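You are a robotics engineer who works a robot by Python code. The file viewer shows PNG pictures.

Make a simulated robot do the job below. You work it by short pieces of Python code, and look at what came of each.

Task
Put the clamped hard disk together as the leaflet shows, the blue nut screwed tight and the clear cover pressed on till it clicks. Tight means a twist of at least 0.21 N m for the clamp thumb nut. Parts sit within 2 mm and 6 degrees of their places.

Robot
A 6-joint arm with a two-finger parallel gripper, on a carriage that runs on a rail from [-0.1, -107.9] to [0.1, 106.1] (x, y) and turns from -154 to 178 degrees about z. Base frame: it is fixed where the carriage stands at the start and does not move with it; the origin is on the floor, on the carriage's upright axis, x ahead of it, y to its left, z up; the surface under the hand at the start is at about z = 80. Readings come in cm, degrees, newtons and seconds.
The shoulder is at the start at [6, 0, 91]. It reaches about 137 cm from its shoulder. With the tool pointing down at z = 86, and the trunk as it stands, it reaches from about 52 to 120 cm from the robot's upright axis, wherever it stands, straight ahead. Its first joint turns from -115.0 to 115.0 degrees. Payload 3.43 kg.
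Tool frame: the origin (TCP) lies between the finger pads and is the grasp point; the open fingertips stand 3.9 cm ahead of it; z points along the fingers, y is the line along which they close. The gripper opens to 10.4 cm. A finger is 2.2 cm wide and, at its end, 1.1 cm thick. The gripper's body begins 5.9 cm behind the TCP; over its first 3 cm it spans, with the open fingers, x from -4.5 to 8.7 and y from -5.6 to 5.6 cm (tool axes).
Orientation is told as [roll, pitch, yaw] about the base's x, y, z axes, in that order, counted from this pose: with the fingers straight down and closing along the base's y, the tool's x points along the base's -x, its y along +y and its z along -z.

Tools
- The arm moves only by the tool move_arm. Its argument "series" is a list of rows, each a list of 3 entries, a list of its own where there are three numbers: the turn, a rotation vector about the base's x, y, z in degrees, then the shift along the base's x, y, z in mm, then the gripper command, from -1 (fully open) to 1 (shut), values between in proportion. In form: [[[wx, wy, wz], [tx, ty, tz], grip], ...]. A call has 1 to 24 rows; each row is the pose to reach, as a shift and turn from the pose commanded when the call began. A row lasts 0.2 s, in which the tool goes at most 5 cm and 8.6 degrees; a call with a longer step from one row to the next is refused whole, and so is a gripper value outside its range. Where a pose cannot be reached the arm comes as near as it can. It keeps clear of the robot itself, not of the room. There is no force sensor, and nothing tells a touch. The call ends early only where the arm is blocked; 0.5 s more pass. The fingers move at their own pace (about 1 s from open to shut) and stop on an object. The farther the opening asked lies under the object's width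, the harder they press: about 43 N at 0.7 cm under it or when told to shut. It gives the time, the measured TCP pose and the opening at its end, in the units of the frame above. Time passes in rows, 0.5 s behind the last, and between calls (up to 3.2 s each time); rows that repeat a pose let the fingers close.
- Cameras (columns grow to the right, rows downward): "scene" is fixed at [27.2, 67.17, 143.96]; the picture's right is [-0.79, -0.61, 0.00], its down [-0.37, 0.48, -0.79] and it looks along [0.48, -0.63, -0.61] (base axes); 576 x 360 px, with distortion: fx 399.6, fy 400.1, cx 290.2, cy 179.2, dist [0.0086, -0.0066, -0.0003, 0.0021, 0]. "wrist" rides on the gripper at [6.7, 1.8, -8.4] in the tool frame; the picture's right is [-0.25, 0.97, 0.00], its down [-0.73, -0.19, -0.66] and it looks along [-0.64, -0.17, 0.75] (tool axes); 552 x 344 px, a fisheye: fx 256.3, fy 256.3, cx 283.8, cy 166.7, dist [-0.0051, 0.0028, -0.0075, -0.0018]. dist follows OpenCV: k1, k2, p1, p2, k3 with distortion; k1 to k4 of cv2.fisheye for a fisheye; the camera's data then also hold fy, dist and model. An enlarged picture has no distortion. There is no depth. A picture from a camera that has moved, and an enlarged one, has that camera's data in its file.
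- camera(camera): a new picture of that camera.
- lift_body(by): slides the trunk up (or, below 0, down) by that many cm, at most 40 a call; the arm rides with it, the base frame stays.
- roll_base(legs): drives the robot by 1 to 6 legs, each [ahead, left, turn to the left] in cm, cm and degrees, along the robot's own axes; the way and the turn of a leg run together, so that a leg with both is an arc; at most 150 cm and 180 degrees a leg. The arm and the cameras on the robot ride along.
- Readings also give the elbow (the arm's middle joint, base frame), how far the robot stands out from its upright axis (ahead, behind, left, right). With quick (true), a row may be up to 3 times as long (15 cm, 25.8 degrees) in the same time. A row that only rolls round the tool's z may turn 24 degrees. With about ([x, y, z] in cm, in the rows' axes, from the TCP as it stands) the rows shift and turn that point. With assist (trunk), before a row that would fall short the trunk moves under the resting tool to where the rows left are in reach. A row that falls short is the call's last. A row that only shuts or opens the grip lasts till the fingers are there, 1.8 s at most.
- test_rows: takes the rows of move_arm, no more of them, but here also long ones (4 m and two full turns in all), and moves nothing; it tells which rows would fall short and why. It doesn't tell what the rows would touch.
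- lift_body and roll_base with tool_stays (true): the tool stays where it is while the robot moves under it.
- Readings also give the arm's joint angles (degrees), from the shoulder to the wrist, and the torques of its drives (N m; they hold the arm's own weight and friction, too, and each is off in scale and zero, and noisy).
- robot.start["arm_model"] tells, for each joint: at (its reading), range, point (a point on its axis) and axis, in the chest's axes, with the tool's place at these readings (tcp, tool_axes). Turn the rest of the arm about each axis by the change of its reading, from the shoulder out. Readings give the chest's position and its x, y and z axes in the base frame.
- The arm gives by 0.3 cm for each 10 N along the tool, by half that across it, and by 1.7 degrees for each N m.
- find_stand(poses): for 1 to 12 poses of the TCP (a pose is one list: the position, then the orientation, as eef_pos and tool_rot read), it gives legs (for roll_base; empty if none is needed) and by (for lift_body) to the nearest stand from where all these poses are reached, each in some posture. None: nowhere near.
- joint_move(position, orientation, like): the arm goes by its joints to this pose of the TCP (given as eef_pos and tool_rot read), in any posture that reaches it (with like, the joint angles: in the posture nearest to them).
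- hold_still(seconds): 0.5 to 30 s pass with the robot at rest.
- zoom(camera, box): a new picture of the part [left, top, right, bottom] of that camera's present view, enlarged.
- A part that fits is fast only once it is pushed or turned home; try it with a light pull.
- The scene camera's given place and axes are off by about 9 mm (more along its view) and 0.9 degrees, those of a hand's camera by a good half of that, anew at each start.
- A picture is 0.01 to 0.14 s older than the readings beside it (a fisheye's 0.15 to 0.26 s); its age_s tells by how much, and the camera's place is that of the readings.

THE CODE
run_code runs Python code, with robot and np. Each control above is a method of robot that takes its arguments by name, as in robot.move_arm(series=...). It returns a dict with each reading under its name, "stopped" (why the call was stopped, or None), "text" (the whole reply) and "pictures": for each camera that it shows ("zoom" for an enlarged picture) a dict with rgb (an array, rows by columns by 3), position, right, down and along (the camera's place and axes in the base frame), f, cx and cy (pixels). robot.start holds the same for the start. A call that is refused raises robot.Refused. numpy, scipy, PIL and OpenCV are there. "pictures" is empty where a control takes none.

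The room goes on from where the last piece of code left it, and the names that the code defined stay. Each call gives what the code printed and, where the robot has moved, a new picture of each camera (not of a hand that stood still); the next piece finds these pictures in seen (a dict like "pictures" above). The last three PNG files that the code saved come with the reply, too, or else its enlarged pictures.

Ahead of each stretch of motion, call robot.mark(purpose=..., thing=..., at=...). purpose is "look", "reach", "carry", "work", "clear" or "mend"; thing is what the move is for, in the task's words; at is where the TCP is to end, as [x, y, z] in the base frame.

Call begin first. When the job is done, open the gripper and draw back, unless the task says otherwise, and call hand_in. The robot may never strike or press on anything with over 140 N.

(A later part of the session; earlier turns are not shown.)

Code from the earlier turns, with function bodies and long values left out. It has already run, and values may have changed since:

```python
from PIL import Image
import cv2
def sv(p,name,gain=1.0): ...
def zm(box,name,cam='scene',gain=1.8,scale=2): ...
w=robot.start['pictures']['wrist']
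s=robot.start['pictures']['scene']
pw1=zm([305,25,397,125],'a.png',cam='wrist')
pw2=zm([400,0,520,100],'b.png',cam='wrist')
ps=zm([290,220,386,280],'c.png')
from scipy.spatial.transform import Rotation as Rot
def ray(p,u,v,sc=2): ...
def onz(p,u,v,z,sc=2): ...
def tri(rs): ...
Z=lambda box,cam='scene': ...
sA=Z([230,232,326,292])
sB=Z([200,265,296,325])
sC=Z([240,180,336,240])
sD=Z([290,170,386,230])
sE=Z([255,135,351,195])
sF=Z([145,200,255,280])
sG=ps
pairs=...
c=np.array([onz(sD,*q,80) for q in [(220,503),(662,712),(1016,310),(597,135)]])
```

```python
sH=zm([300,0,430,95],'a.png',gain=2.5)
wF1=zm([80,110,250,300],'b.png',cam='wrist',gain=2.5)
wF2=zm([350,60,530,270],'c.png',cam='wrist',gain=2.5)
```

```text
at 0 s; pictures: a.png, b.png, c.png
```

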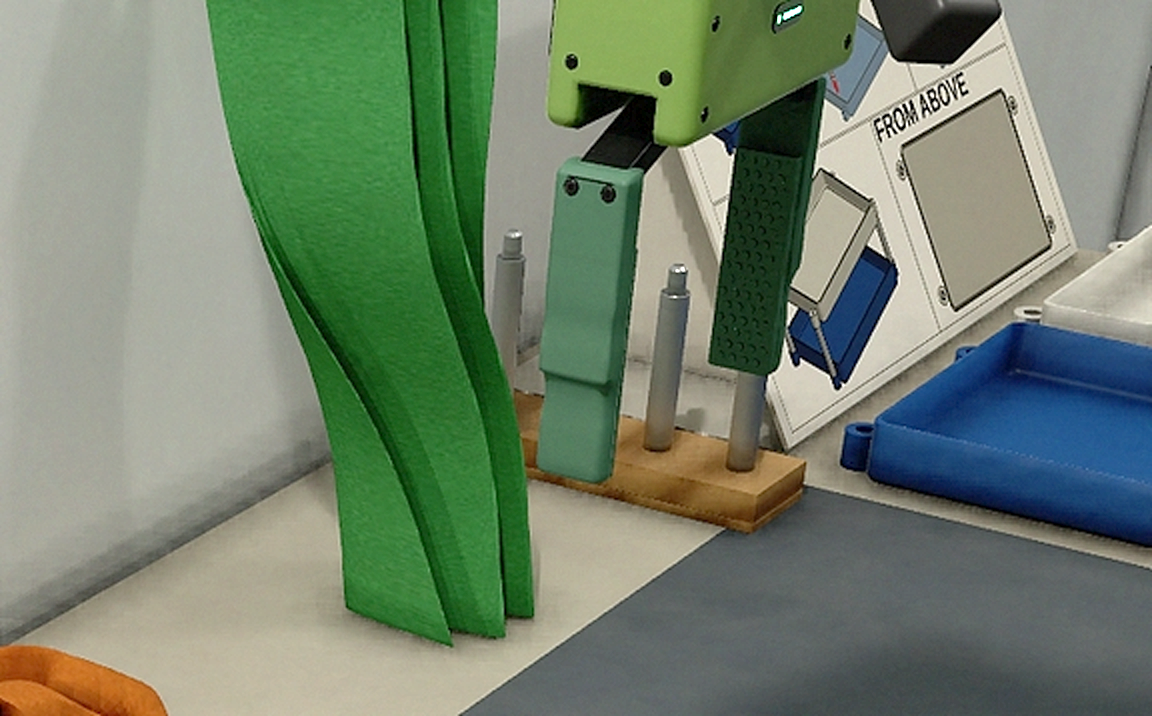

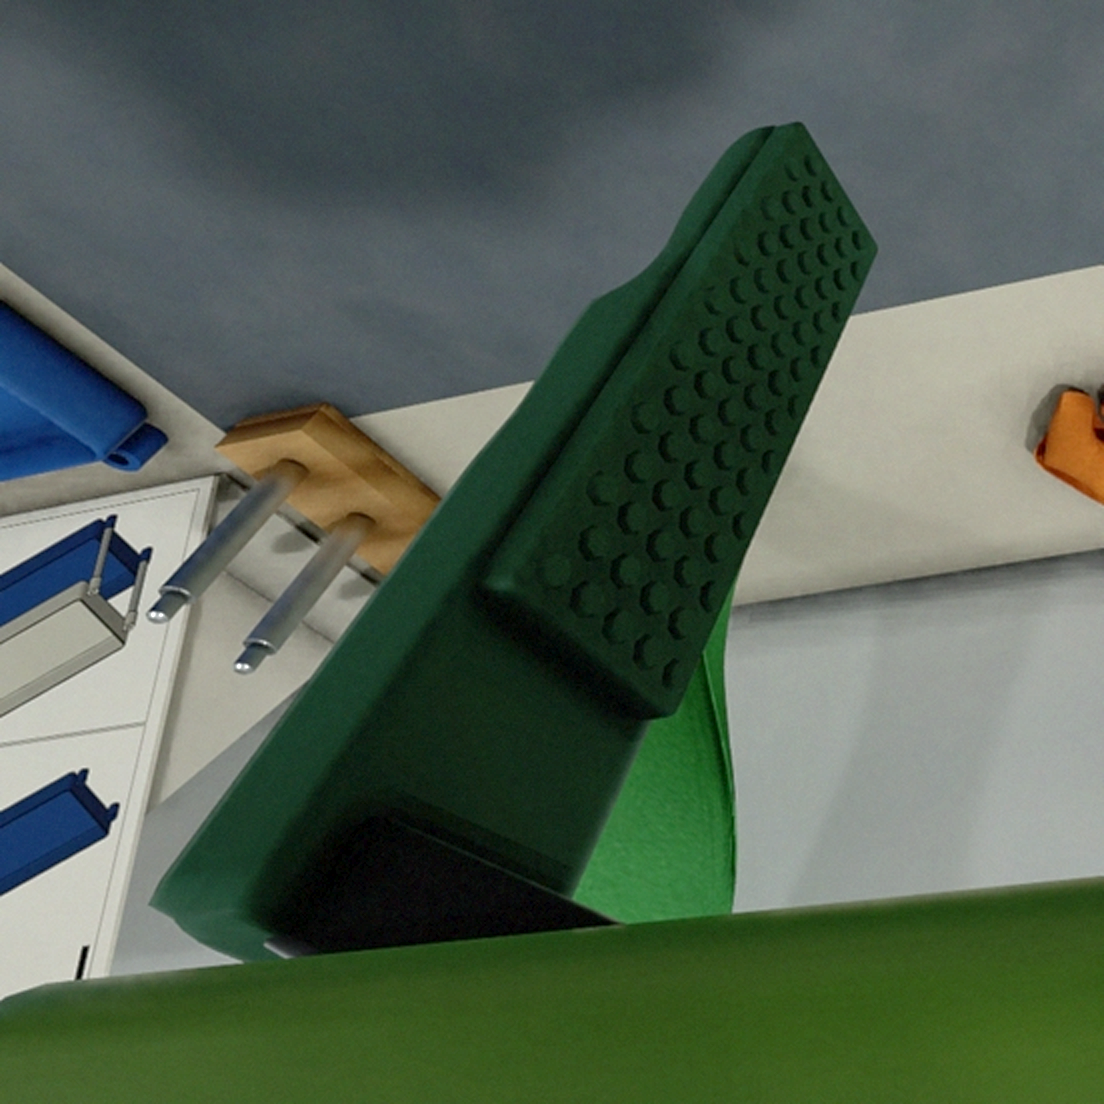

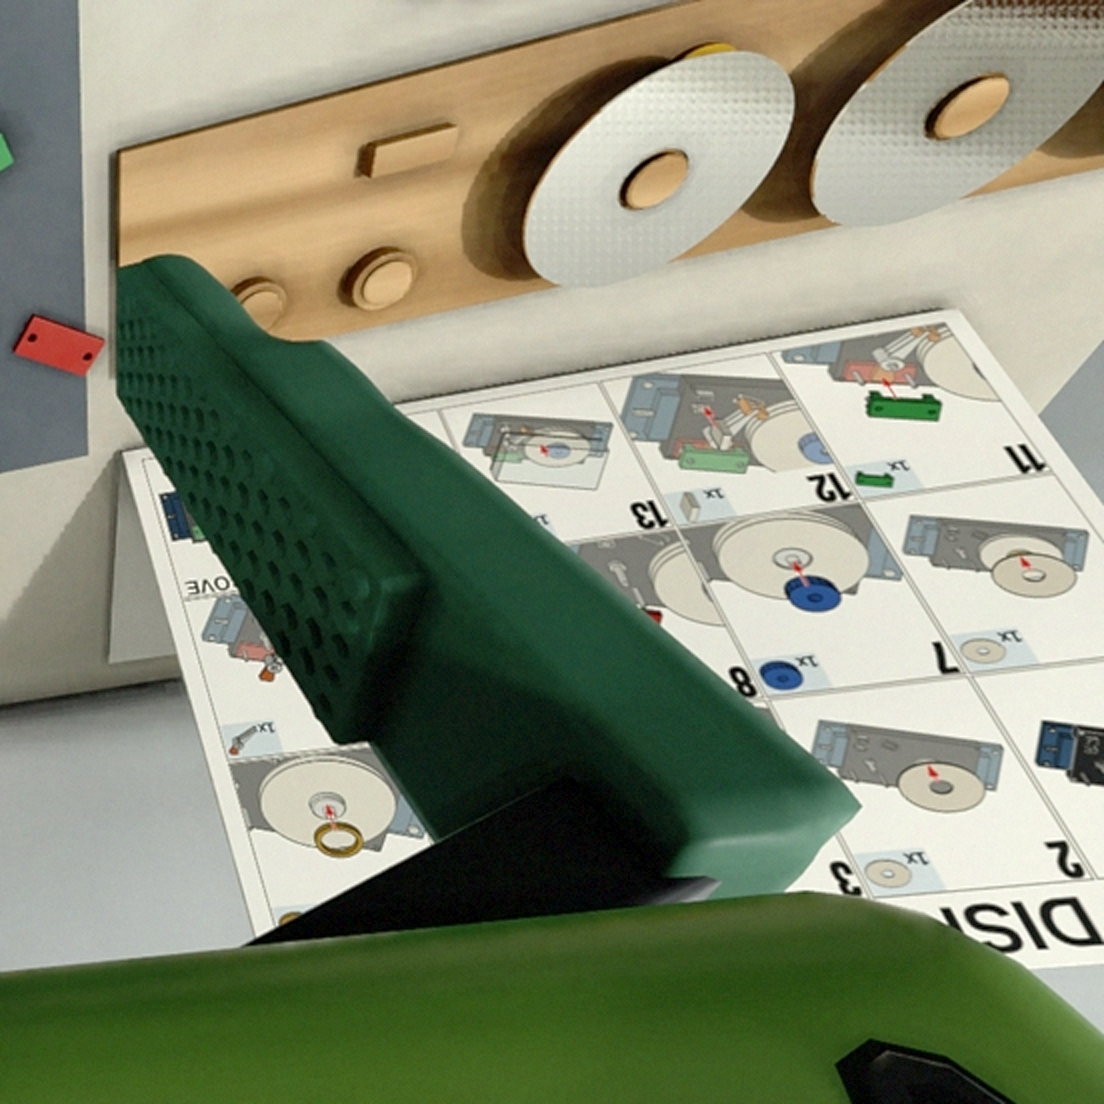

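```python
import pickle
PICS={}; STOPS={}
ST={'cur':'s0','last':robot.start}
def toolR(rpy):
    return Rot.from_euler('xyz',rpy,degrees=True).as_matrix()@np.diag([-1.,1,-1])
def reg_stop(name,r):
    STOPS[name]=dict(pos=np.array(r['eef_pos'],float),rot=np.array(r['tool_rot'],float),w=r['gripper_width'],tq=r['joint torques'],q=r['joint angles'])
    ST['cur']=name; ST['last']=r
    ST['wp']=robot.camera(camera='wrist')['pictures']['wrist']
    STOPS[name]['wp']=ST['wp']
reg_stop('s0',robot.start)
SCN=s
def camM(p):
    M=np.stack([p['right'],p['down'],p['along']],1); U,_,Vt=np.linalg.svd(M); return U@Vt
CAL={'wrist':np.zeros(6),'scene':np.zeros(6)}; DS={}
def campose(p,cal=None,ds=None):
    cal=CAL if cal is None else cal; ds=DS if ds is None else ds
    R=camM(p); t=np.array(p['position'],float); c=cal[p['cam']]
    t=t+R@c[:3]; R=R@Rot.from_rotvec(np.radians(c[3:])).as_matrix()
    if p['cam']=='wrist' and p['stop'] in ds:
        d=ds[p['stop']]; Q=Rot.from_rotvec(np.radians(d[3:])).as_matrix(); o=STOPS[p['stop']]['pos']
        t=o+Q@(t-o)+d[:3]; R=Q@R
    return R,t
def rawpix(cam,X):
    p=dict(ST['wp'] if cam=='wrist' else SCN); p['cam']=cam; p['stop']=ST['cur']
    R,t=campose(p); x=(np.atleast_2d(X)-t)@R
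    if cam=='wrist':
        r=np.hypot(x[:,0],x[:,1]); th=np.arctan2(r,x[:,2]); k=p['dist']
        td=th*(1+k[0]*th**2+k[1]*th**4+k[2]*th**6+k[3]*th**8)
        return np.stack([p['cx']+p['f']*td*x[:,0]/r,p['cy']+p['fy']*td*x[:,1]/r],1)
    uv,_=cv2.projectPoints(x,np.zeros(3),np.zeros(3),np.array([[p['f'],0,p['cx']],[0,p['fy'],p['cy']],[0,0,1]]),p['dist']); return uv[:,0]
def keep(name,p,cam):
    p=dict(p); p['cam']=cam; p['stop']=ST['cur']; p['name']=name; PICS[name]=p; return p
def look(name,cam,X,half=None):
    u,v=rawpix(cam,X)[0]; W,H=(552,344) if cam=='wrist' else (576,360)
    hw,hh=((half or 46),(half or 46)) if cam=='wrist' else ((half or 48),(half or 48)*0.625)
    box=[max(0,u-hw),max(0,v-hh),min(W,u+hw),min(H,v+hh)]
    return keep(name,robot.zoom(camera=cam,box=[int(round(b)) for b in box])['pictures']['zoom'],cam)
def proj(p,X,cal=None,ds=None):
    R,t=campose(p,cal,ds); x=(np.atleast_2d(X)-t)@R
    return np.stack([p['cx']+p['f']*x[:,0]/x[:,2],p['cy']+p['f']*x[:,1]/x[:,2]],1)
def rays(p,uv,cal=None,ds=None):
    R,t=campose(p,cal,ds); uv=np.atleast_2d(uv).astype(float)
    d=np.stack([(uv[:,0]-p['cx'])/p['f'],(uv[:,1]-p['cy'])/p['f'],np.ones(len(uv))],1)@R.T
    return t,d/np.linalg.norm(d,axis=1)[:,None]
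def h2(uv): return (np.array(uv,float)+0.5)/2-0.5
def hit(p,uv,z):
    t,d=rays(p,uv); return t+d*((z-t[2])/d[:,2])[:,None]
def show(p,name,curves=(),pts=(),gain=1.8,sc=2):
    if isinstance(p,str): p=PICS[p]
    a=cv2.resize(p['rgb'],None,fx=sc,fy=sc,interpolation=cv2.INTER_CUBIC)
    a=np.clip(255*(a/255.*gain)**0.8,0,255).astype(np.uint8).copy()
    for c in curves:
        uv=(proj(p,c)+0.5)*sc-0.5
        cv2.polylines(a,[np.round(uv*16).astype(np.int32)],False,(255,0,255),1,cv2.LINE_AA,4)
    for q in pts:
        for u in np.atleast_2d(q):
            u=(u+0.5)*sc-0.5; cv2.circle(a,tuple(int(round(x*16)) for x in u),20,(0,255,255),-1,cv2.LINE_AA,4)
    if name: Image.fromarray(a).save(name)
    return a
for n,p in dict(sA=sA,sB=sB,sC=sC,sD=sD,sE=sE,sF=sF,sG=sG,sH=sH).items(): keep(n,p,'scene')
for n,p in dict(pw1=pw1,pw2=pw2,wF1=wF1,wF2=wF2).items(): keep(n,p,'wrist')
look('0green','wrist',[73.2,-13.2,81],30); look('0red','wrist',[83.6,-9,80.4],30)
look('0base','wrist',[62,24,82],24); look('0arm','wrist',[70,10,82],30); look('0peg','wrist',[80,20,84],30)
look('0tipL','wrist',[68.25,-25,110],46); look('0tipR','wrist',[68.25,-14.7,110],46)
look('sTip','scene',[68.25,-19.84,111],48)
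show('0base','a.png');show('0tipL','b.png',gain=3);show('0tipR','c.png',gain=3)
print('leaflet bottom',hit(PICS['sE'],h2([185,180]),80),hit(PICS['sF'],h2([108,264]),80),'filter',hit(PICS['sE'],h2([[60,378],[105,330]]),80))
print('hub',hit(PICS['sB'],h2([636,133]),85),'ramp',hit(PICS['sG'],h2([430,520]),80))
```

```text
leaflet bottom [[90.647 -5.476 80.   ]] [[91.773 36.047 80.   ]] filter [[87.672  2.503 80.   ]
 [88.094  0.444 80.   ]]
hub [[61.417 34.097 85.   ]] ramp [[54.656 19.752 80.   ]]
at 0 s; pictures: a.png, b.png, c.png
```

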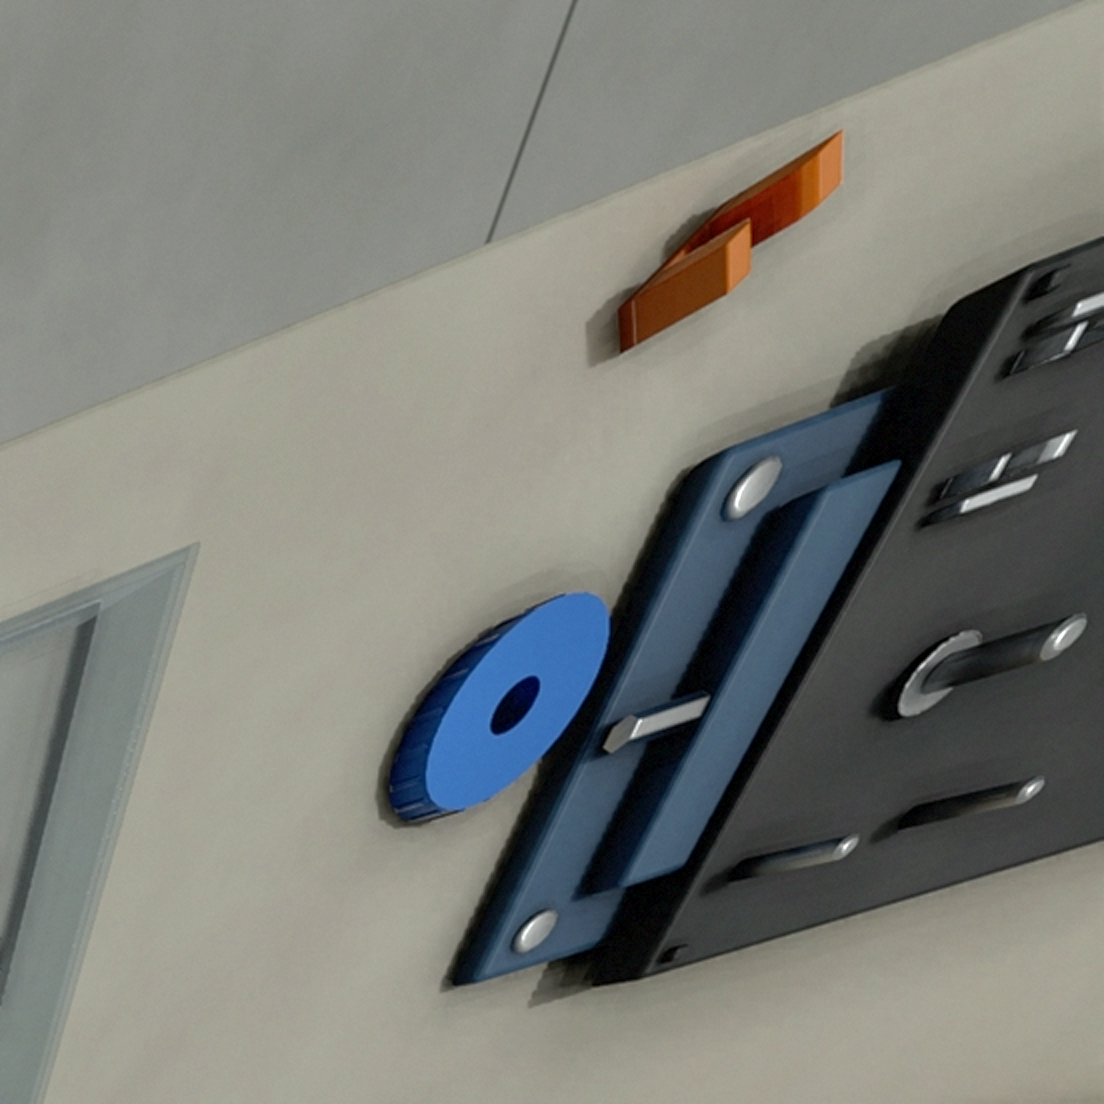

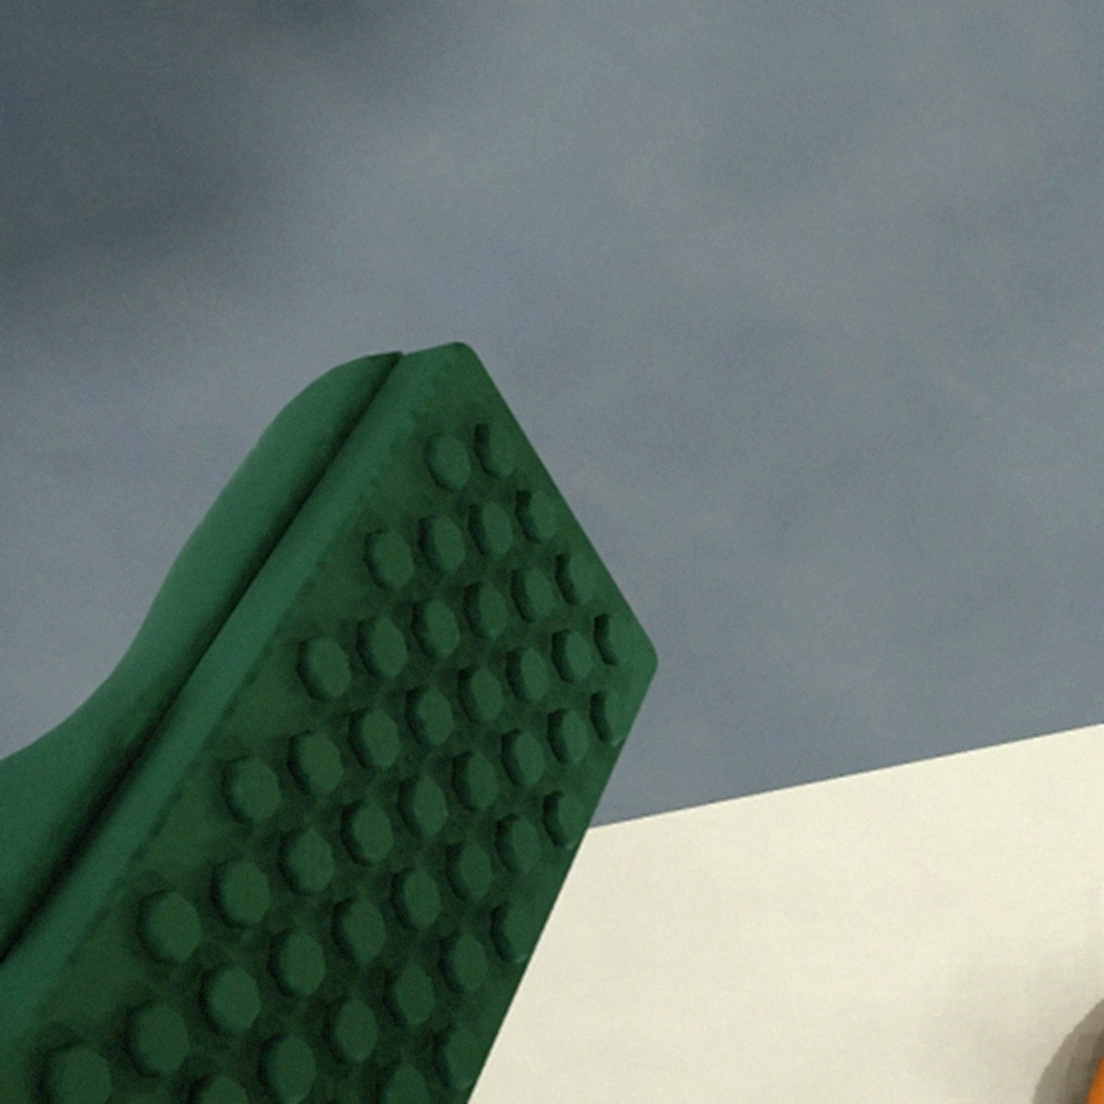

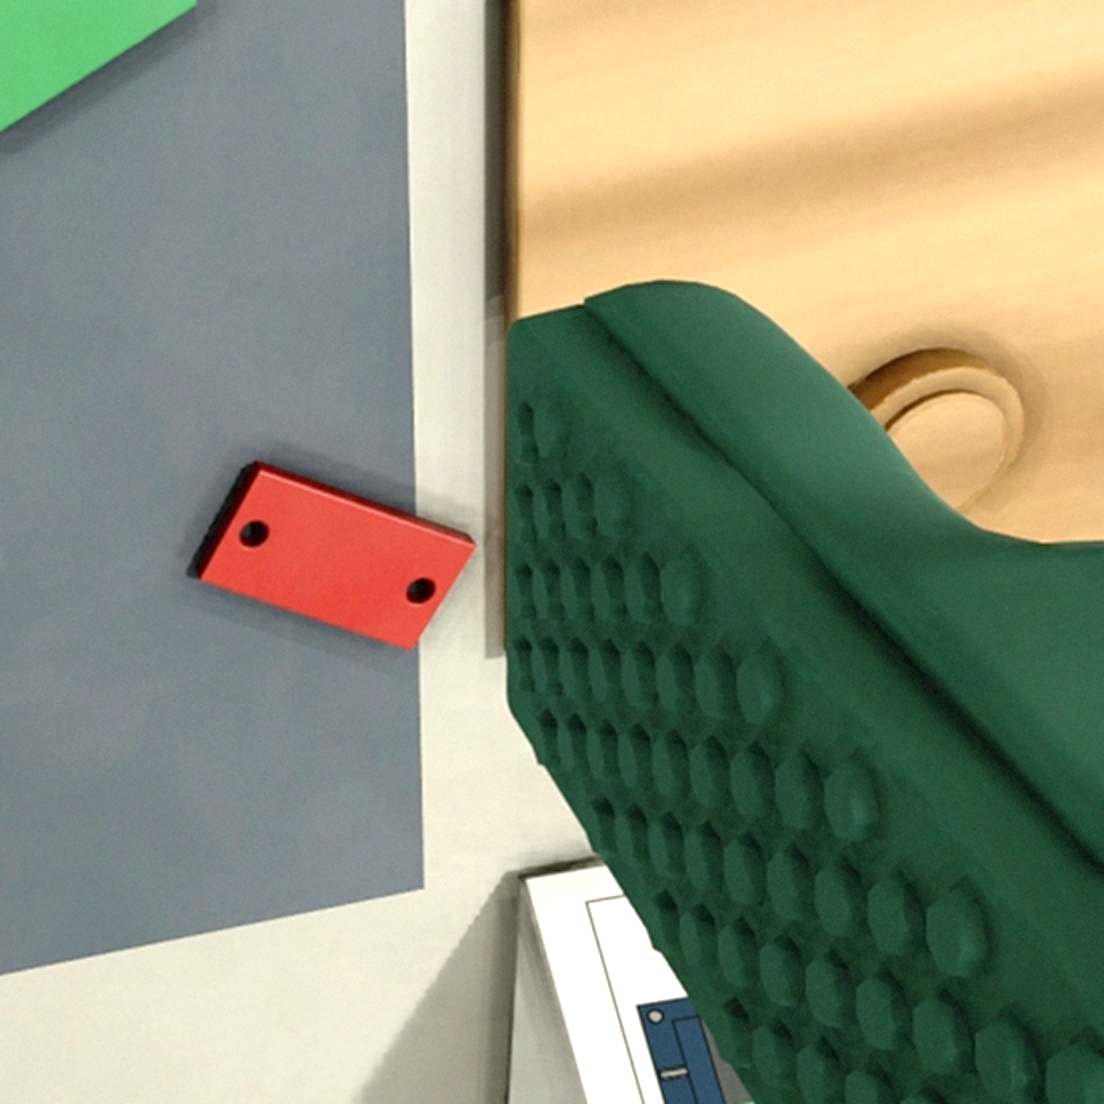

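```python
from scipy.ndimage import gaussian_filter1d, map_coordinates, gaussian_filter
CMD={'pos':np.array([68.25,-19.84,112.9]),'R':Rot.identity(),'yaw':0.0,'tilt':np.zeros(2),'g':-1.0}
def gw(w): return float(np.clip(1-2*w/10.4,-1,1))
def RR(yaw,tilt): return Rot.from_rotvec(np.radians([tilt[0],tilt[1],0]))*Rot.from_euler('z',yaw,degrees=True)
def plan(wps,v=4.2,wmax=8.0,smooth=0.7):
    # wps: dicts with p, yaw, tilt, g (optional), v (cm per row), n (min rows)
    st=np.r_[CMD['pos'],CMD['yaw'],CMD['tilt'],CMD['g']]; K=[st]; T=[0.]
    for w_ in wps:
        a=K[-1]; b=a.copy()
        if 'p' in w_: b[:3]=w_['p']
        if 'd' in w_: b[:3]=a[:3]+np.array(w_['d'])
        if 'yaw' in w_: b[3]=w_['yaw']
        if 'tilt' in w_: b[4:6]=w_['tilt']
        if 'g' in w_: b[6]=w_['g']
        n=max(np.linalg.norm(b[:3]-a[:3])/w_.get('v',v),np.linalg.norm(b[3:6]-a[3:6])/w_.get('w',wmax),w_.get('n',1))
        K.append(b); T.append(T[-1]+n)
    K=np.array(K);T=np.array(T); pad=1.0 if smooth>0 else 0.0
    N=int(np.ceil(T[-1]+2*pad-1e-6)); T=pad+T*(N-2*pad)/T[-1]
    tt=np.arange(-50,N*10+51)/10
    P=np.stack([np.interp(tt,T,K[:,i]) for i in range(7)],1)
    if smooth>0: P=gaussian_filter1d(P,smooth*10,axis=0,mode='nearest',truncate=2.0)
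    P=P[60:60+N*10:10]; P[-1]=K[-1]
    return P
def rows_of(P):
    R0=RR(CMD['yaw'],CMD['tilt']); rows=[]
    for q in P:
        rv=np.degrees((RR(q[3],q[4:6])*R0.inv()).as_rotvec())
        if abs(q[3]-CMD['yaw'])>170:
            ax=R0.apply([0,0,1]); rv=ax*(q[3]-CMD['yaw'])
        rows.append([[round(float(x),3) for x in rv],[round(float(x),3) for x in (q[:3]-CMD['pos'])*10],round(float(np.clip(q[6],-1,1)),4)])
    return rows
LOG=[]
def run(P,name=None):
    for i in range(0,len(P),24):
        Q=P[i:i+24]; r=robot.move_arm(series=rows_of(Q)); q=Q[-1]
        CMD.update(pos=q[:3].copy(),yaw=q[3],tilt=q[4:6].copy(),g=q[6])
        if r['stopped']: print('STOPPED',r['stopped'],r['text']); break
    reg_stop(name or 'm%d'%len(LOG),r); LOG.append((ST['cur'],CMD['pos'].copy(),CMD['yaw'],r['eef_pos'],r['tool_rot'],r['gripper_width'],r['joint torques']))
    print(ST['cur'],'rows',len(P),'t',r['clock'],'cmd',CMD['pos'],round(CMD['yaw'],2),'| pos',r['eef_pos'],'err',np.array(r['eef_pos'])-CMD['pos'],'rot',r['tool_rot'],'w',r['gripper_width'],'\n   tq',r['joint torques'],'q',r['joint angles'],r['trunk travel left (down, up)'])
    return r
def go(wps,name=None,**k): return run(plan(wps,**k),name)
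P=plan([dict(p=[80,15.8,101],yaw=90)]); print(P)
print(robot.test_rows(series=rows_of(P))['text'])
robot.mark(purpose='reach',thing='first platter',at=[80,15.8,87.4])
r=run(P,'s1'); print(r['text'])
```

```text
[[ 68.501 -19.08  112.646   1.92    0.      0.     -1.   ]
 [ 69.24  -16.838 111.898   7.581   0.      0.     -1.   ]
 [ 70.208 -13.9   110.917  15.      0.      0.     -1.   ]
 [ 71.188 -10.93  109.925  22.5     0.      0.     -1.   ]
 [ 72.167  -7.96  108.933  30.      0.      0.     -1.   ]
 [ 73.146  -4.99  107.942  37.5     0.      0.     -1.   ]
 [ 74.125  -2.02  106.95   45.      0.      0.     -1.   ]
 [ 75.104   0.95  105.958  52.5     0.      0.     -1.   ]
 [ 76.083   3.92  104.967  60.      0.      0.     -1.   ]
 [ 77.062   6.89  103.975  67.5     0.      0.     -1.   ]
 [ 78.042   9.86  102.983  75.      0.      0.     -1.   ]
 [ 79.01   12.798 102.002  82.419   0.      0.     -1.   ]
 [ 79.749  15.04  101.254  88.08    0.      0.     -1.   ]
 [ 80.     15.8   101.     90.      0.      0.     -1.   ]]
every row is in reach
s1 rows 14 t 3.3 cmd [ 80.   15.8 101. ] 90.0 | pos [79.98, 15.88, 101.18] err [-0.02  0.08  0.18] rot [0.0, 0.1, 90.2] w 10.38 
   tq [1.68, -54.87, 0.87, -11.88, -0.05, -0.58, 0.16] q [-12.1, 29.2, 0.0, 101.3, -0.2, 49.5, -77.9] [-52.5, 46.5]
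clock: 3.3
eef_pos: [79.98, 15.88, 101.18]
tool_rot: [0.0, 0.1, 90.2]
gripper_width: 10.38
joint angles: [-12.1, 29.2, 0.0, 101.3, -0.2, 49.5, -77.9]
joint torques: [1.68, -54.87, 0.87, -11.88, -0.05, -0.58, 0.16]
elbow: [42.84, 8.16, 149.04]
joints allow a turn about the tool's z of: [250.0, -90.0]
trunk travel left (down, up): [-52.5, 46.5]
robot x, y, heading: [0.1, -0.13, -0.0]
stands out: [86.7, 26.5, 129.1, 130.9]
chest position: [-0.01, -0.09, 90.89]
chest axes: [[1.0, 0.0, 0.0001], [0.0, 1.0, 0.0], [-0.0001, 0.0, 1.0]]
at 3 s; pictures: scene, wrist
```

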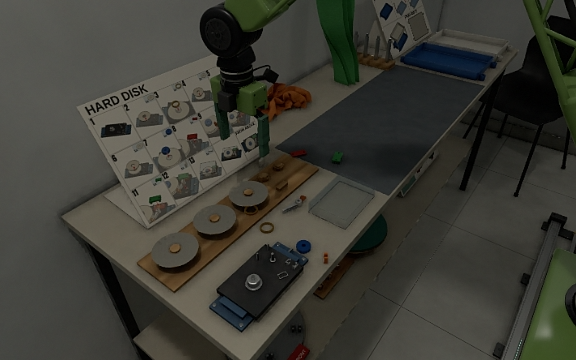

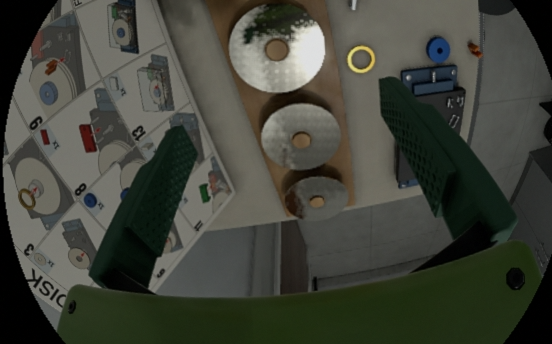

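```python
look('1plat','wrist',[80,15.8,84],52); look('1base','wrist',[60,21,82],46); look('1peg','wrist',[80,32,84],46); look('1ring','wrist',[71,16,81],40)
look('1sTip','scene',[80,15.8,99],48)
show('1plat','a.png',gain=1.3);show('1base','b.png');show('1peg','c.png')
```

```text
at 3 s; pictures: a.png, b.png, c.png
```

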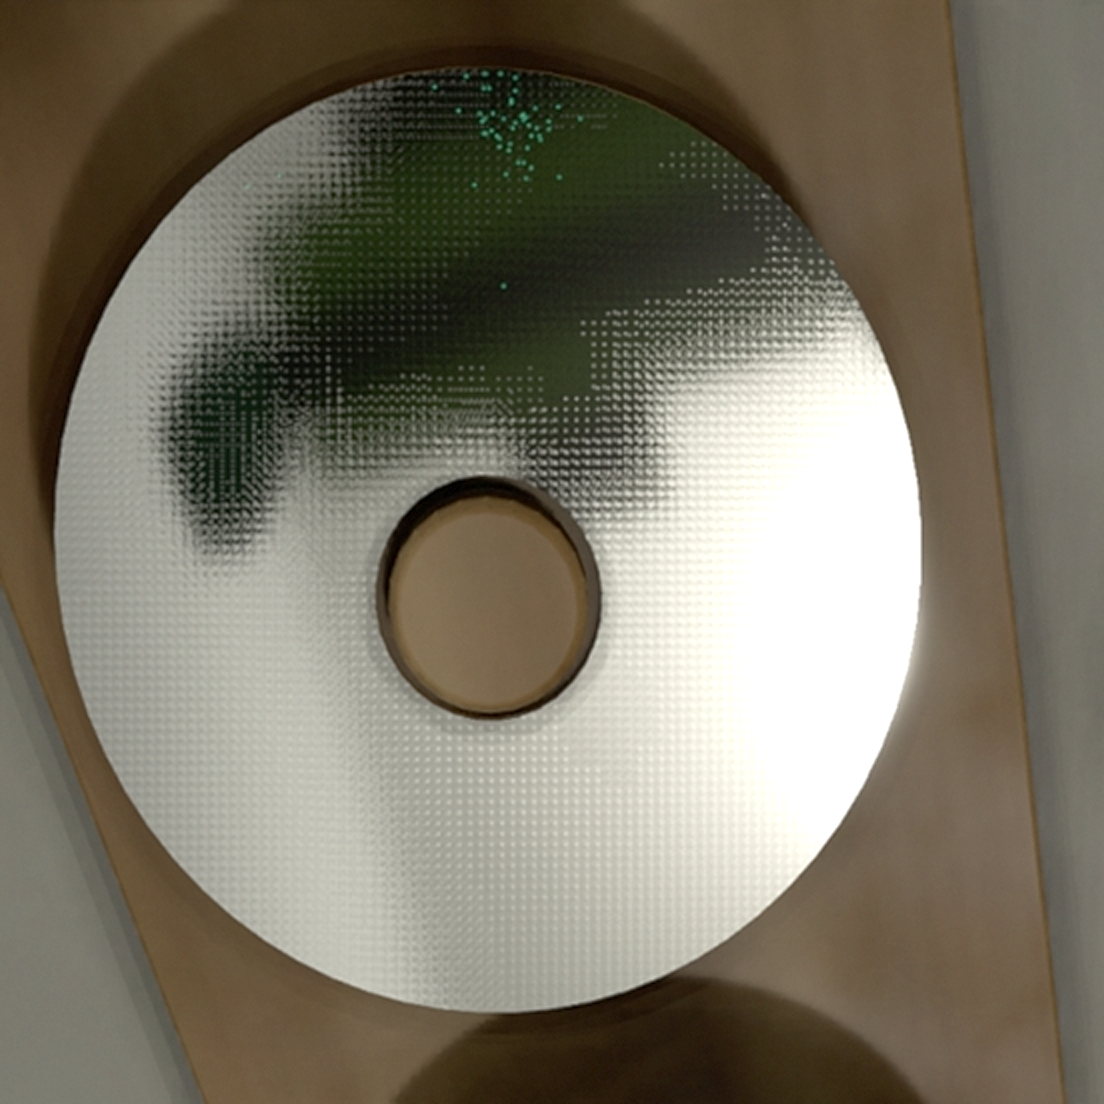

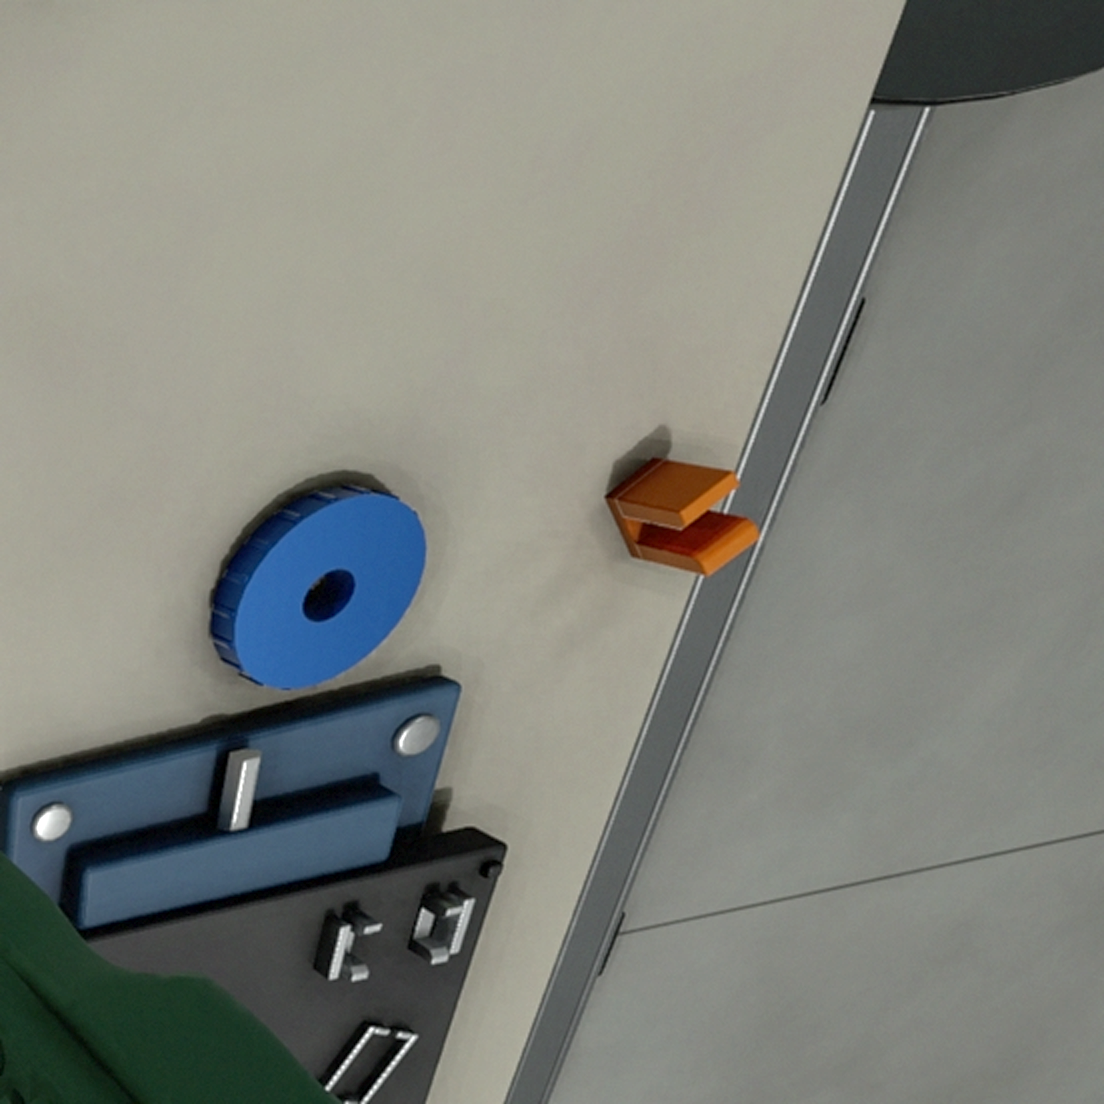

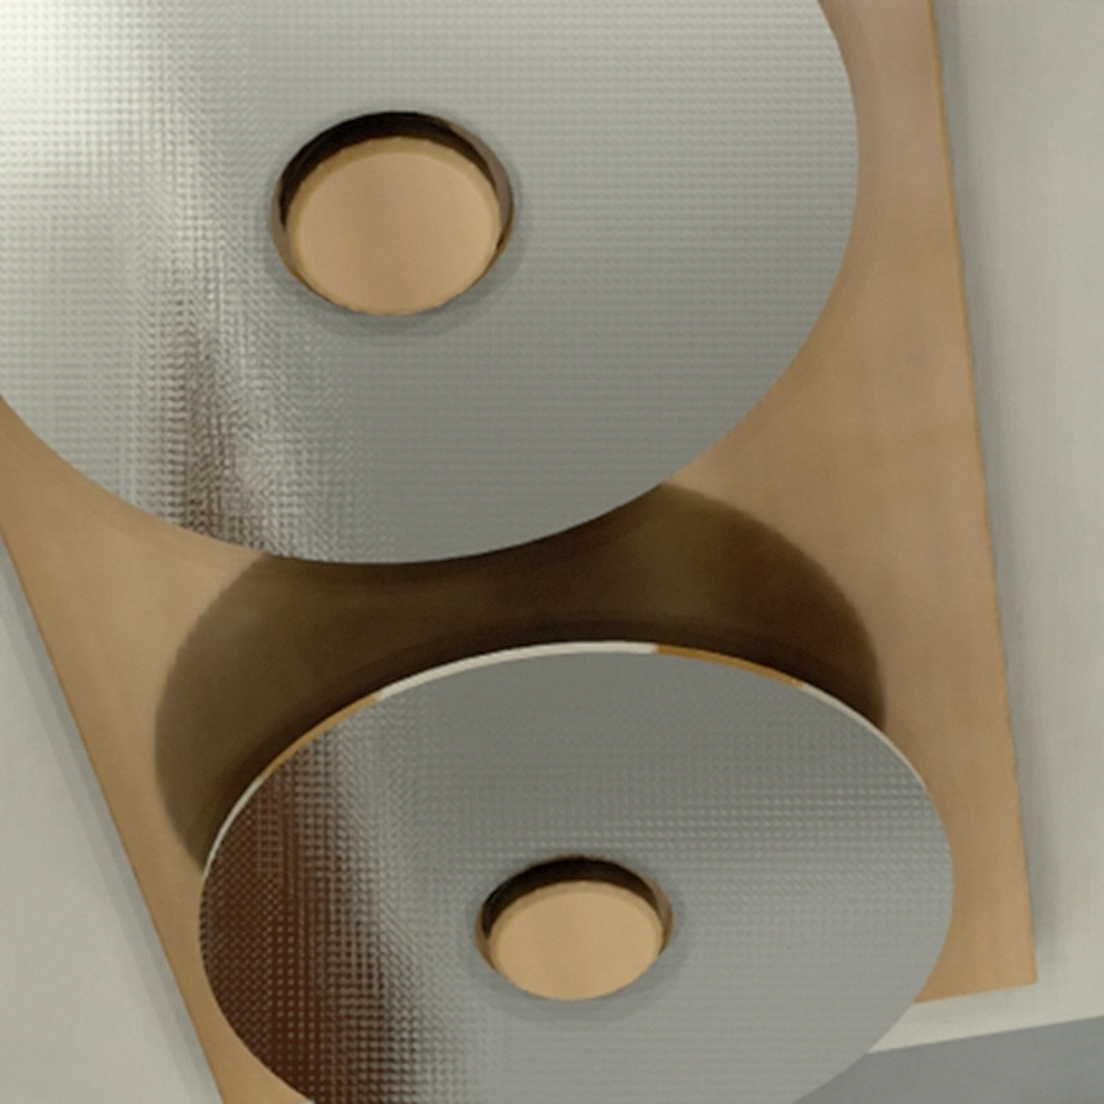

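```python
show('1ring','a.png');show('1sTip','b.png',gain=2.5);show('0arm','c.png')
```

```text
at 3 s; pictures: a.png, b.png, c.png
```

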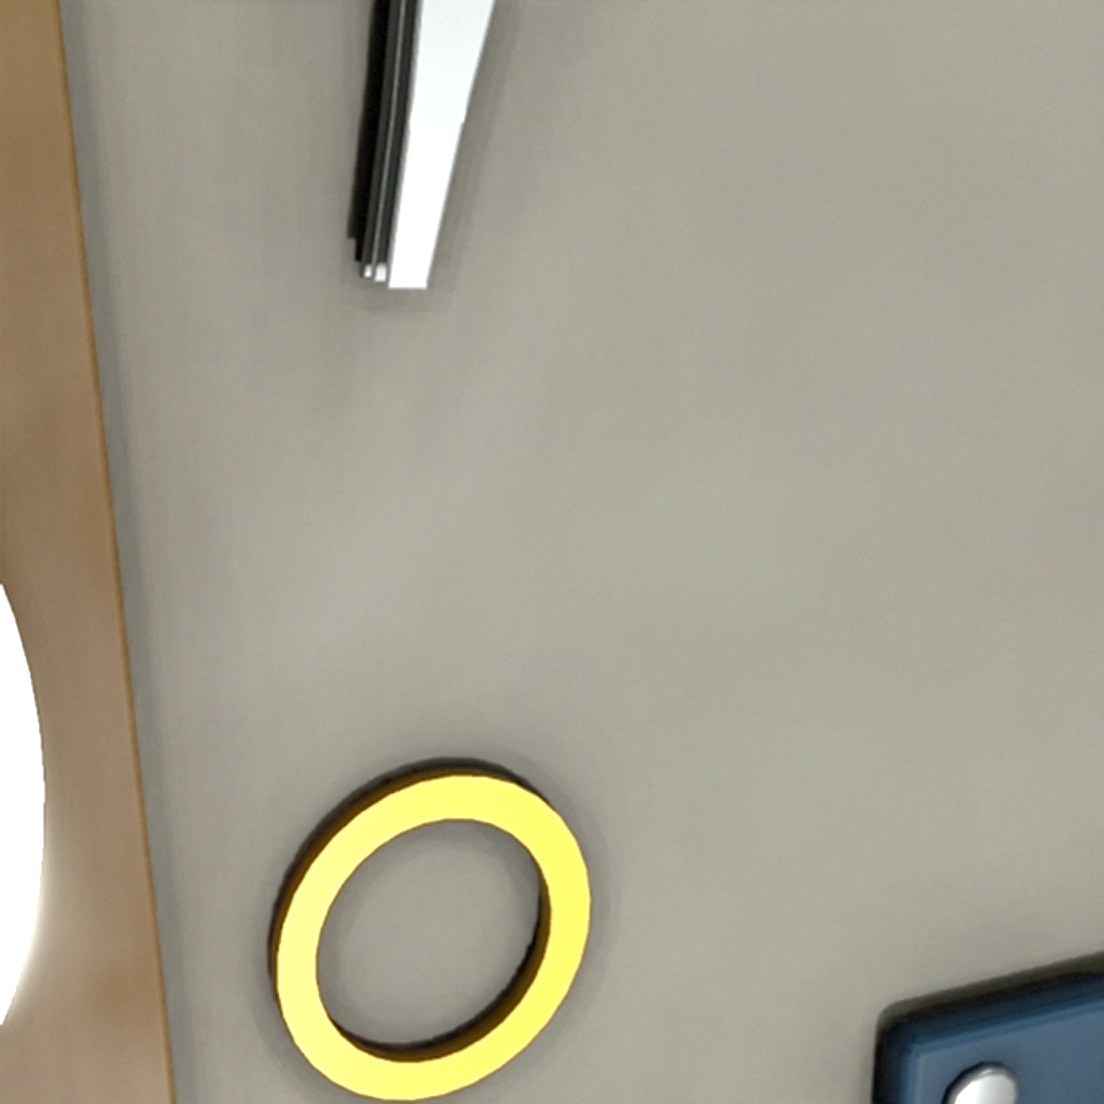

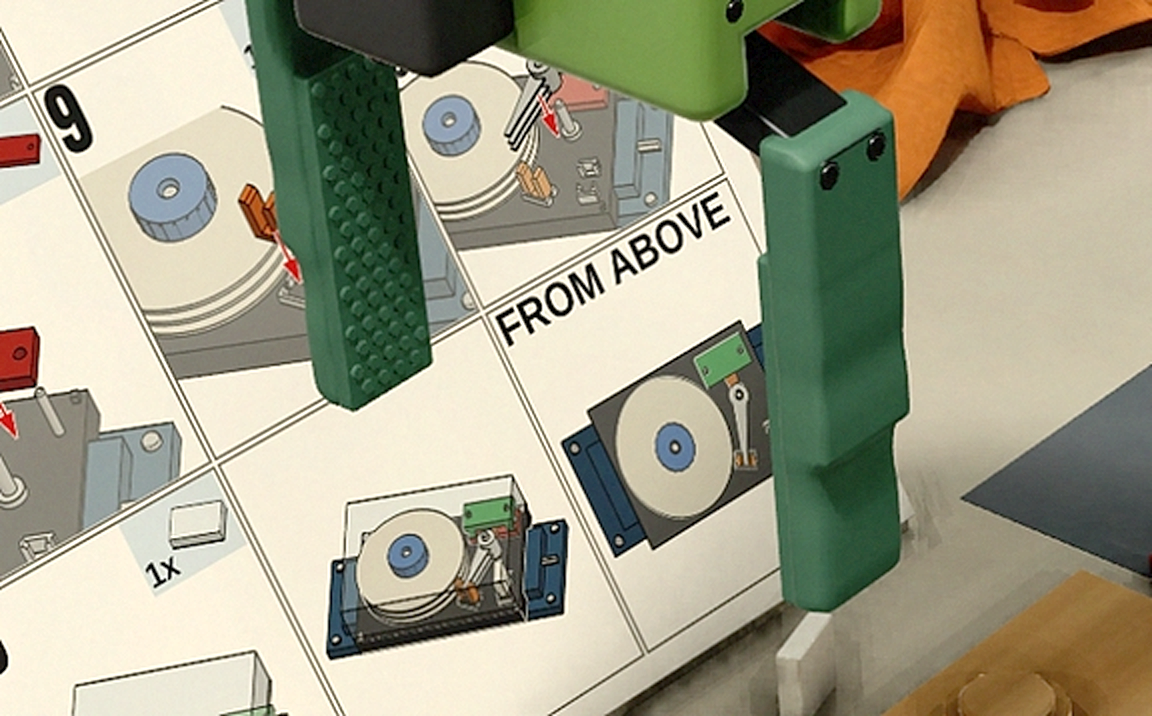

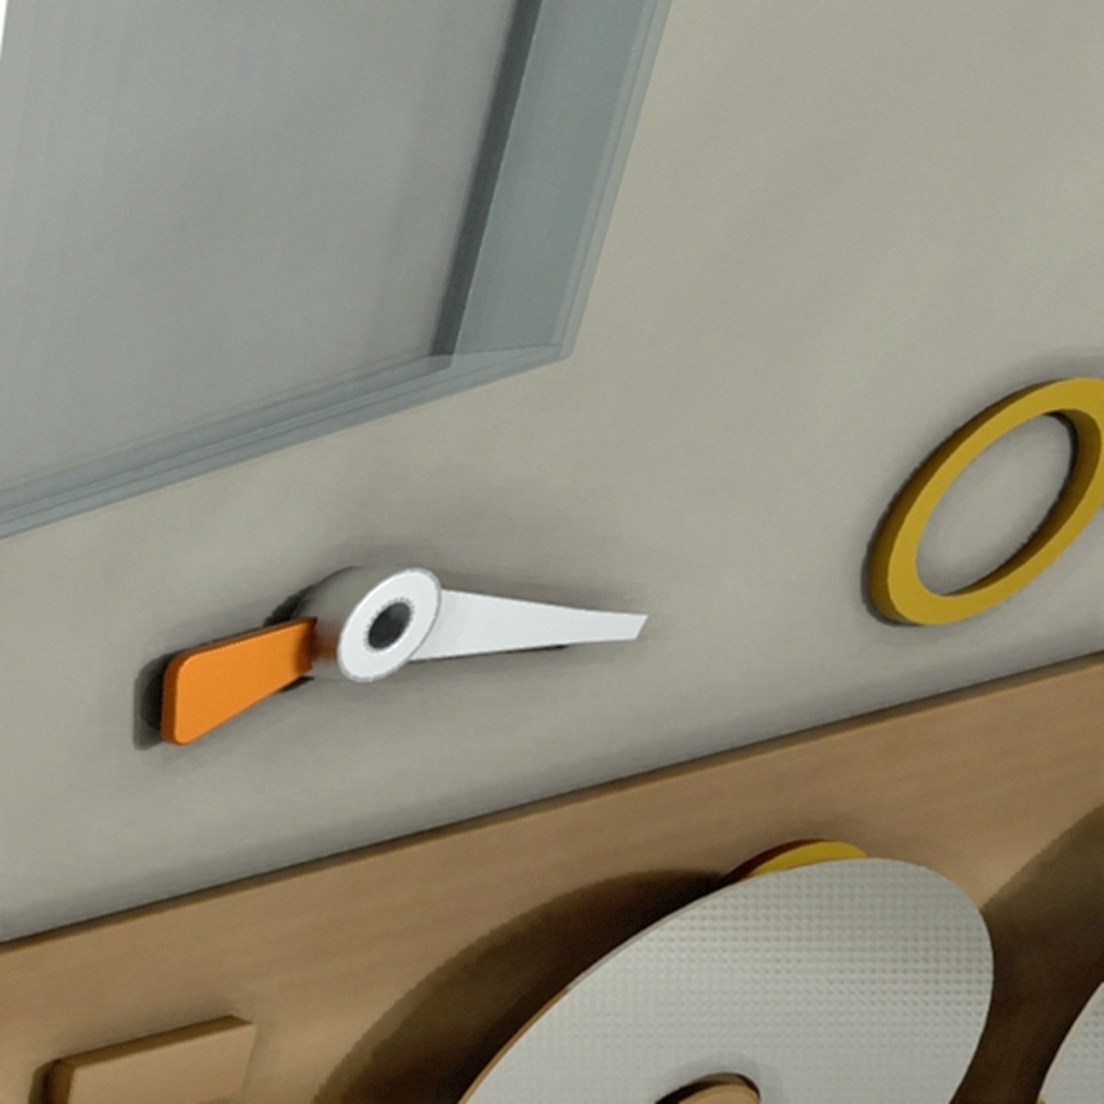

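```python
from scipy.sparse import lil_matrix
PAR={}; PRI={}; OBS=[]
def addpar(n,v,sig=None):
    PAR[n]=np.array(v,float)
    if sig is not None: PRI[n]=(np.array(v,float),np.array(sig,float)*np.ones(len(v)))
addpar('wrist',np.zeros(6),[.35]*3+[.4]*3); addpar('scene',np.zeros(6),[.8]*3+[.7]*3)
SIG_STOP=[.03]*3+[.06]*3
def cp(p,P):
    ds={p['stop']:P['D'+p['stop']]} if 'D'+p['stop'] in P else {}
    return campose(p,P,ds)
def tool_pose(stop,P=None):
    P=PAR if P is None else P
    S=STOPS[stop]; p=S['wp']
    R=camM(p)@MOUNT_R.T; t=np.array(p['position'])-R@MOUNT_t
    d=P.get('D'+stop,np.zeros(6)); Q=Rot.from_rotvec(np.radians(d[3:])).as_matrix()
    return Q@R,S['pos']+d[:3]
# nominal mount from readings
for n in ['s0','s1']:
    S=STOPS[n]; R=toolR(S['rot']); print(R.T@camM(S['wp']),R.T@(S['wp']['position']-S['pos']))
S=STOPS['s0']; R=toolR(S['rot']); MOUNT_R=R.T@camM(S['wp']); MOUNT_t=R.T@(S['wp']['position']-S['pos'])
def pj(p,X,P):
    R,t=cp(p,P); x=(np.atleast_2d(X)-t)@R
    return np.stack([p['cx']+p['f']*x[:,0]/x[:,2],p['cy']+p['f']*x[:,1]/x[:,2]],1)
def deps(p,*n):
    l=[p['cam']]+list(n)
    if p['cam']=='wrist':
        if 'D'+p['stop'] not in PAR: addpar('D'+p['stop'],np.zeros(6),SIG_STOP)
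        l.append('D'+p['stop'])
    return l
def obs_pt(pic,name,uv2,sig=0.8,fn=None):
    p=PICS[pic]; uv=h2(uv2); fn=fn or (lambda P:P[name][:3])
    OBS.append(dict(tag=(pic,name),dep=deps(p,name),f=lambda P:(pj(p,fn(P),P)[0]-uv)/sig,sig=sig))
def obs_tool(pic,name,uv2,fn,sig=1.5):
    p=PICS[pic]; uv=h2(uv2); d=deps(p,name)
    if 'D'+p['stop'] not in PAR: addpar('D'+p['stop'],np.zeros(6),SIG_STOP)
    if 'D'+p['stop'] not in d: d.append('D'+p['stop'])
    def f(P):
        R,t=tool_pose(p['stop'],P); return (pj(p,t+R@np.array(fn(P[name])),P)[0]-uv)/sig
    OBS.append(dict(tag=(pic,name),dep=d,f=f,sig=sig))
def solve(free=None,verbose=True,obs=None):
    obs=OBS if obs is None else obs
    if free is None: free=list(dict.fromkeys(n for o in obs for n in o['dep']))
    obs=[o for o in obs if any(n in free for n in o['dep'])]
    idx={};k=0
    for n in free: idx[n]=slice(k,k+len(PAR[n]));k+=len(PAR[n])
    for it in range(12):
        H=np.zeros((k,k));g=np.zeros(k)
        for o in obs:
            r0=o['f'](PAR); wgt=1/np.sqrt(1+(r0/o.get('c',2.0))**2); cols=[];J=[]
            for n in o['dep']:
                if n not in idx: continue
                for j in range(len(PAR[n])):
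                    old=PAR[n][j]; PAR[n][j]=old+1e-4; J.append((o['f'](PAR)-r0)/1e-4); PAR[n][j]=old; cols.append(idx[n].start+j)
            J=np.array(J).T*wgt[:,None]; H[np.ix_(cols,cols)]+=J.T@J; g[cols]+=J.T@(r0*wgt)
        for n in free:
            ii=np.arange(idx[n].start,idx[n].stop)
            if n in PRI: m,sg=PRI[n]; H[ii,ii]+=1/sg**2; g[ii]+=(PAR[n]-m)/sg**2
            else: H[ii,ii]+=1e-4
        dx=-np.linalg.solve(H,g)
        for n in free: PAR[n]+=dx[idx[n]]
        if np.abs(dx).max()<5e-4: break
    C=np.sqrt(np.diag(np.linalg.inv(H)))
    CAL['wrist']=PAR['wrist'];CAL['scene']=PAR['scene']
    for n in PAR:
        if n[0]=='D' and n[1:] in STOPS: DS[n[1:]]=PAR[n]
    if verbose:
        for n in free:
            if verbose is True or n in verbose: print(n,PAR[n],'+-',C[idx[n]])
        bad=[(o['tag'],round(float(np.sqrt(np.mean(o['f'](PAR)**2))),1)) for o in obs]
        print('rms',np.round(np.sqrt(np.mean([b[1]**2 for b in bad])),2),'bad',[b for b in bad if b[1]>1.5])
def landmark(name,obsl,sig=0.8):
    if name not in PAR:
        rs=[]
        for pic,u,v in obsl: t,d=rays(PICS[pic],h2([u,v])); rs.append((t,d[0]))
        addpar(name,tri(rs)[0])
    for pic,u,v in obsl: obs_pt(pic,name,[u,v],sig)
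landmark('g1',[('sE',1002,215),('pw1',233,431)]);landmark('g2',[('sE',970,293),('pw1',419,309)])
landmark('r1',[('sE',586,200),('pw1',525,837),('0tipR',254,533)]);landmark('r2',[('sE',454,228),('pw1',678,889),('0tipR',420,590)])
landmark('matc',[('sE',233,152),('0tipR',424,888)])
landmark('nuth',[('sA',881,157),('0base',515,705),('1base',329,595)])
landmark('bolt1',[('sA',575,145),('0base',537,931),('1base',52,821)]);landmark('bolt2',[('sA',881,318),('0base',755,486),('1base',418,735)])
landmark('pin1',[('sA',457,137),('0base',848,846)]);landmark('pin2',[('sA',327,256),('0base',1033,788)]);landmark('pivot',[('sA',507,256),('0base',1067,635)])
landmark('armh',[('sC',701,243),('0arm',389,625)]);landmark('armtip',[('sC',511,362),('0arm',643,627),('1ring',408,288)],1.2)
landmark('peg3',[('sC',101,142),('pw2',480,983),('1plat',488,606)],2);landmark('peg2',[('sF',707,157),('pw2',716,929),('1peg',393,230)],2);landmark('peg1',[('sF',352,428),('pw2',982,866),('1peg',576,941)],2)
addpar('fing',[1.05,5.2,3.87],[.05,.06,.04])
obs_tool('0tipL','fing',[465,343],lambda f:[f[0],-f[1],f[2]],2.5);obs_tool('0tipL','fing',[657,662],lambda f:[-f[0],-f[1],f[2]],2.5)
obs_tool('0tipR','fing',[512,322],lambda f:[f[0],f[1],f[2]],2.5);obs_tool('0tipR','fing',[508,700],lambda f:[-f[0],f[1],f[2]],2.5)
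obs_tool('1sTip','fing',[432,364],lambda f:[f[0],-f[1],f[2]],1.5);obs_tool('1sTip','fing',[355,409],lambda f:[-f[0],-f[1],f[2]],1.5)
obs_tool('sH','fing',[709,362],lambda f:[-f[0],-f[1],f[2]],1.5);obs_tool('sH','fing',[768,374],lambda f:[f[0],-f[1],f[2]],1.5)
solve()
```

```text
[[-0.252 -0.73  -0.636]
 [ 0.968 -0.191 -0.165]
 [-0.001 -0.657  0.754]] [ 6.73  1.89 -8.41]
[[-0.254 -0.73  -0.635]
 [ 0.967 -0.191 -0.167]
 [ 0.    -0.656  0.754]] [ 6.699  1.723 -8.358]
scene [-0.269  0.04  -0.912  0.251 -0.172  1.051] +- [0.284 0.302 0.229 0.187 0.174 0.093]
g1 [ 73.869 -14.861  81.207] +- [0.068 0.055 0.123]
wrist [ 0.045 -0.153  0.884  0.488  0.019 -0.061] +- [0.043 0.044 0.078 0.133 0.155 0.085]
Ds0 [ 0.001 -0.    -0.01  -0.016 -0.002 -0.011] +- [0.029 0.03  0.029 0.057 0.059 0.053]
g2 [ 72.764 -11.645  81.222] +- [0.062 0.05  0.113]
r1 [ 82.827 -10.42   80.554] +- [0.071 0.06  0.128]
r2 [84.68  -7.58  80.566] +- [0.07  0.061 0.126]
matc [91.497 -7.536 80.185] +- [0.089 0.075 0.144]
nuth [61.466 19.474 80.968] +- [0.056 0.052 0.093]
Ds1 [-0.    -0.001  0.01  -0.012  0.015  0.015] +- [0.029 0.03  0.029 0.059 0.058 0.056]
bolt1 [66.05  22.551 81.037] +- [0.054 0.055 0.095]
bolt2 [59.232 22.571 81.023] +- [0.06  0.056 0.095]
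pin1 [65.967 25.754 84.035] +- [0.061 0.06  0.092]
pin2 [65.969 29.15  84.058] +- [0.065 0.063 0.095]
pivot [63.429 27.473 84.228] +- [0.064 0.062 0.093]
armh [70.631  8.807 81.585] +- [0.046 0.049 0.091]
armtip [71.884 13.529 81.134] +- [0.045 0.049 0.097]
peg3 [80.604 15.622 83.941] +- [0.06  0.06  0.128]
peg2 [80.617 26.795 84.004] +- [0.067 0.089 0.125]
peg1 [80.603 37.966 84.003] +- [0.086 0.11  0.12 ]
fing [1.052 5.277 3.861] +- [0.014 0.031 0.04 ]
rms 0.35 bad []
at 3 s; pictures: none, as the robot has not moved
```

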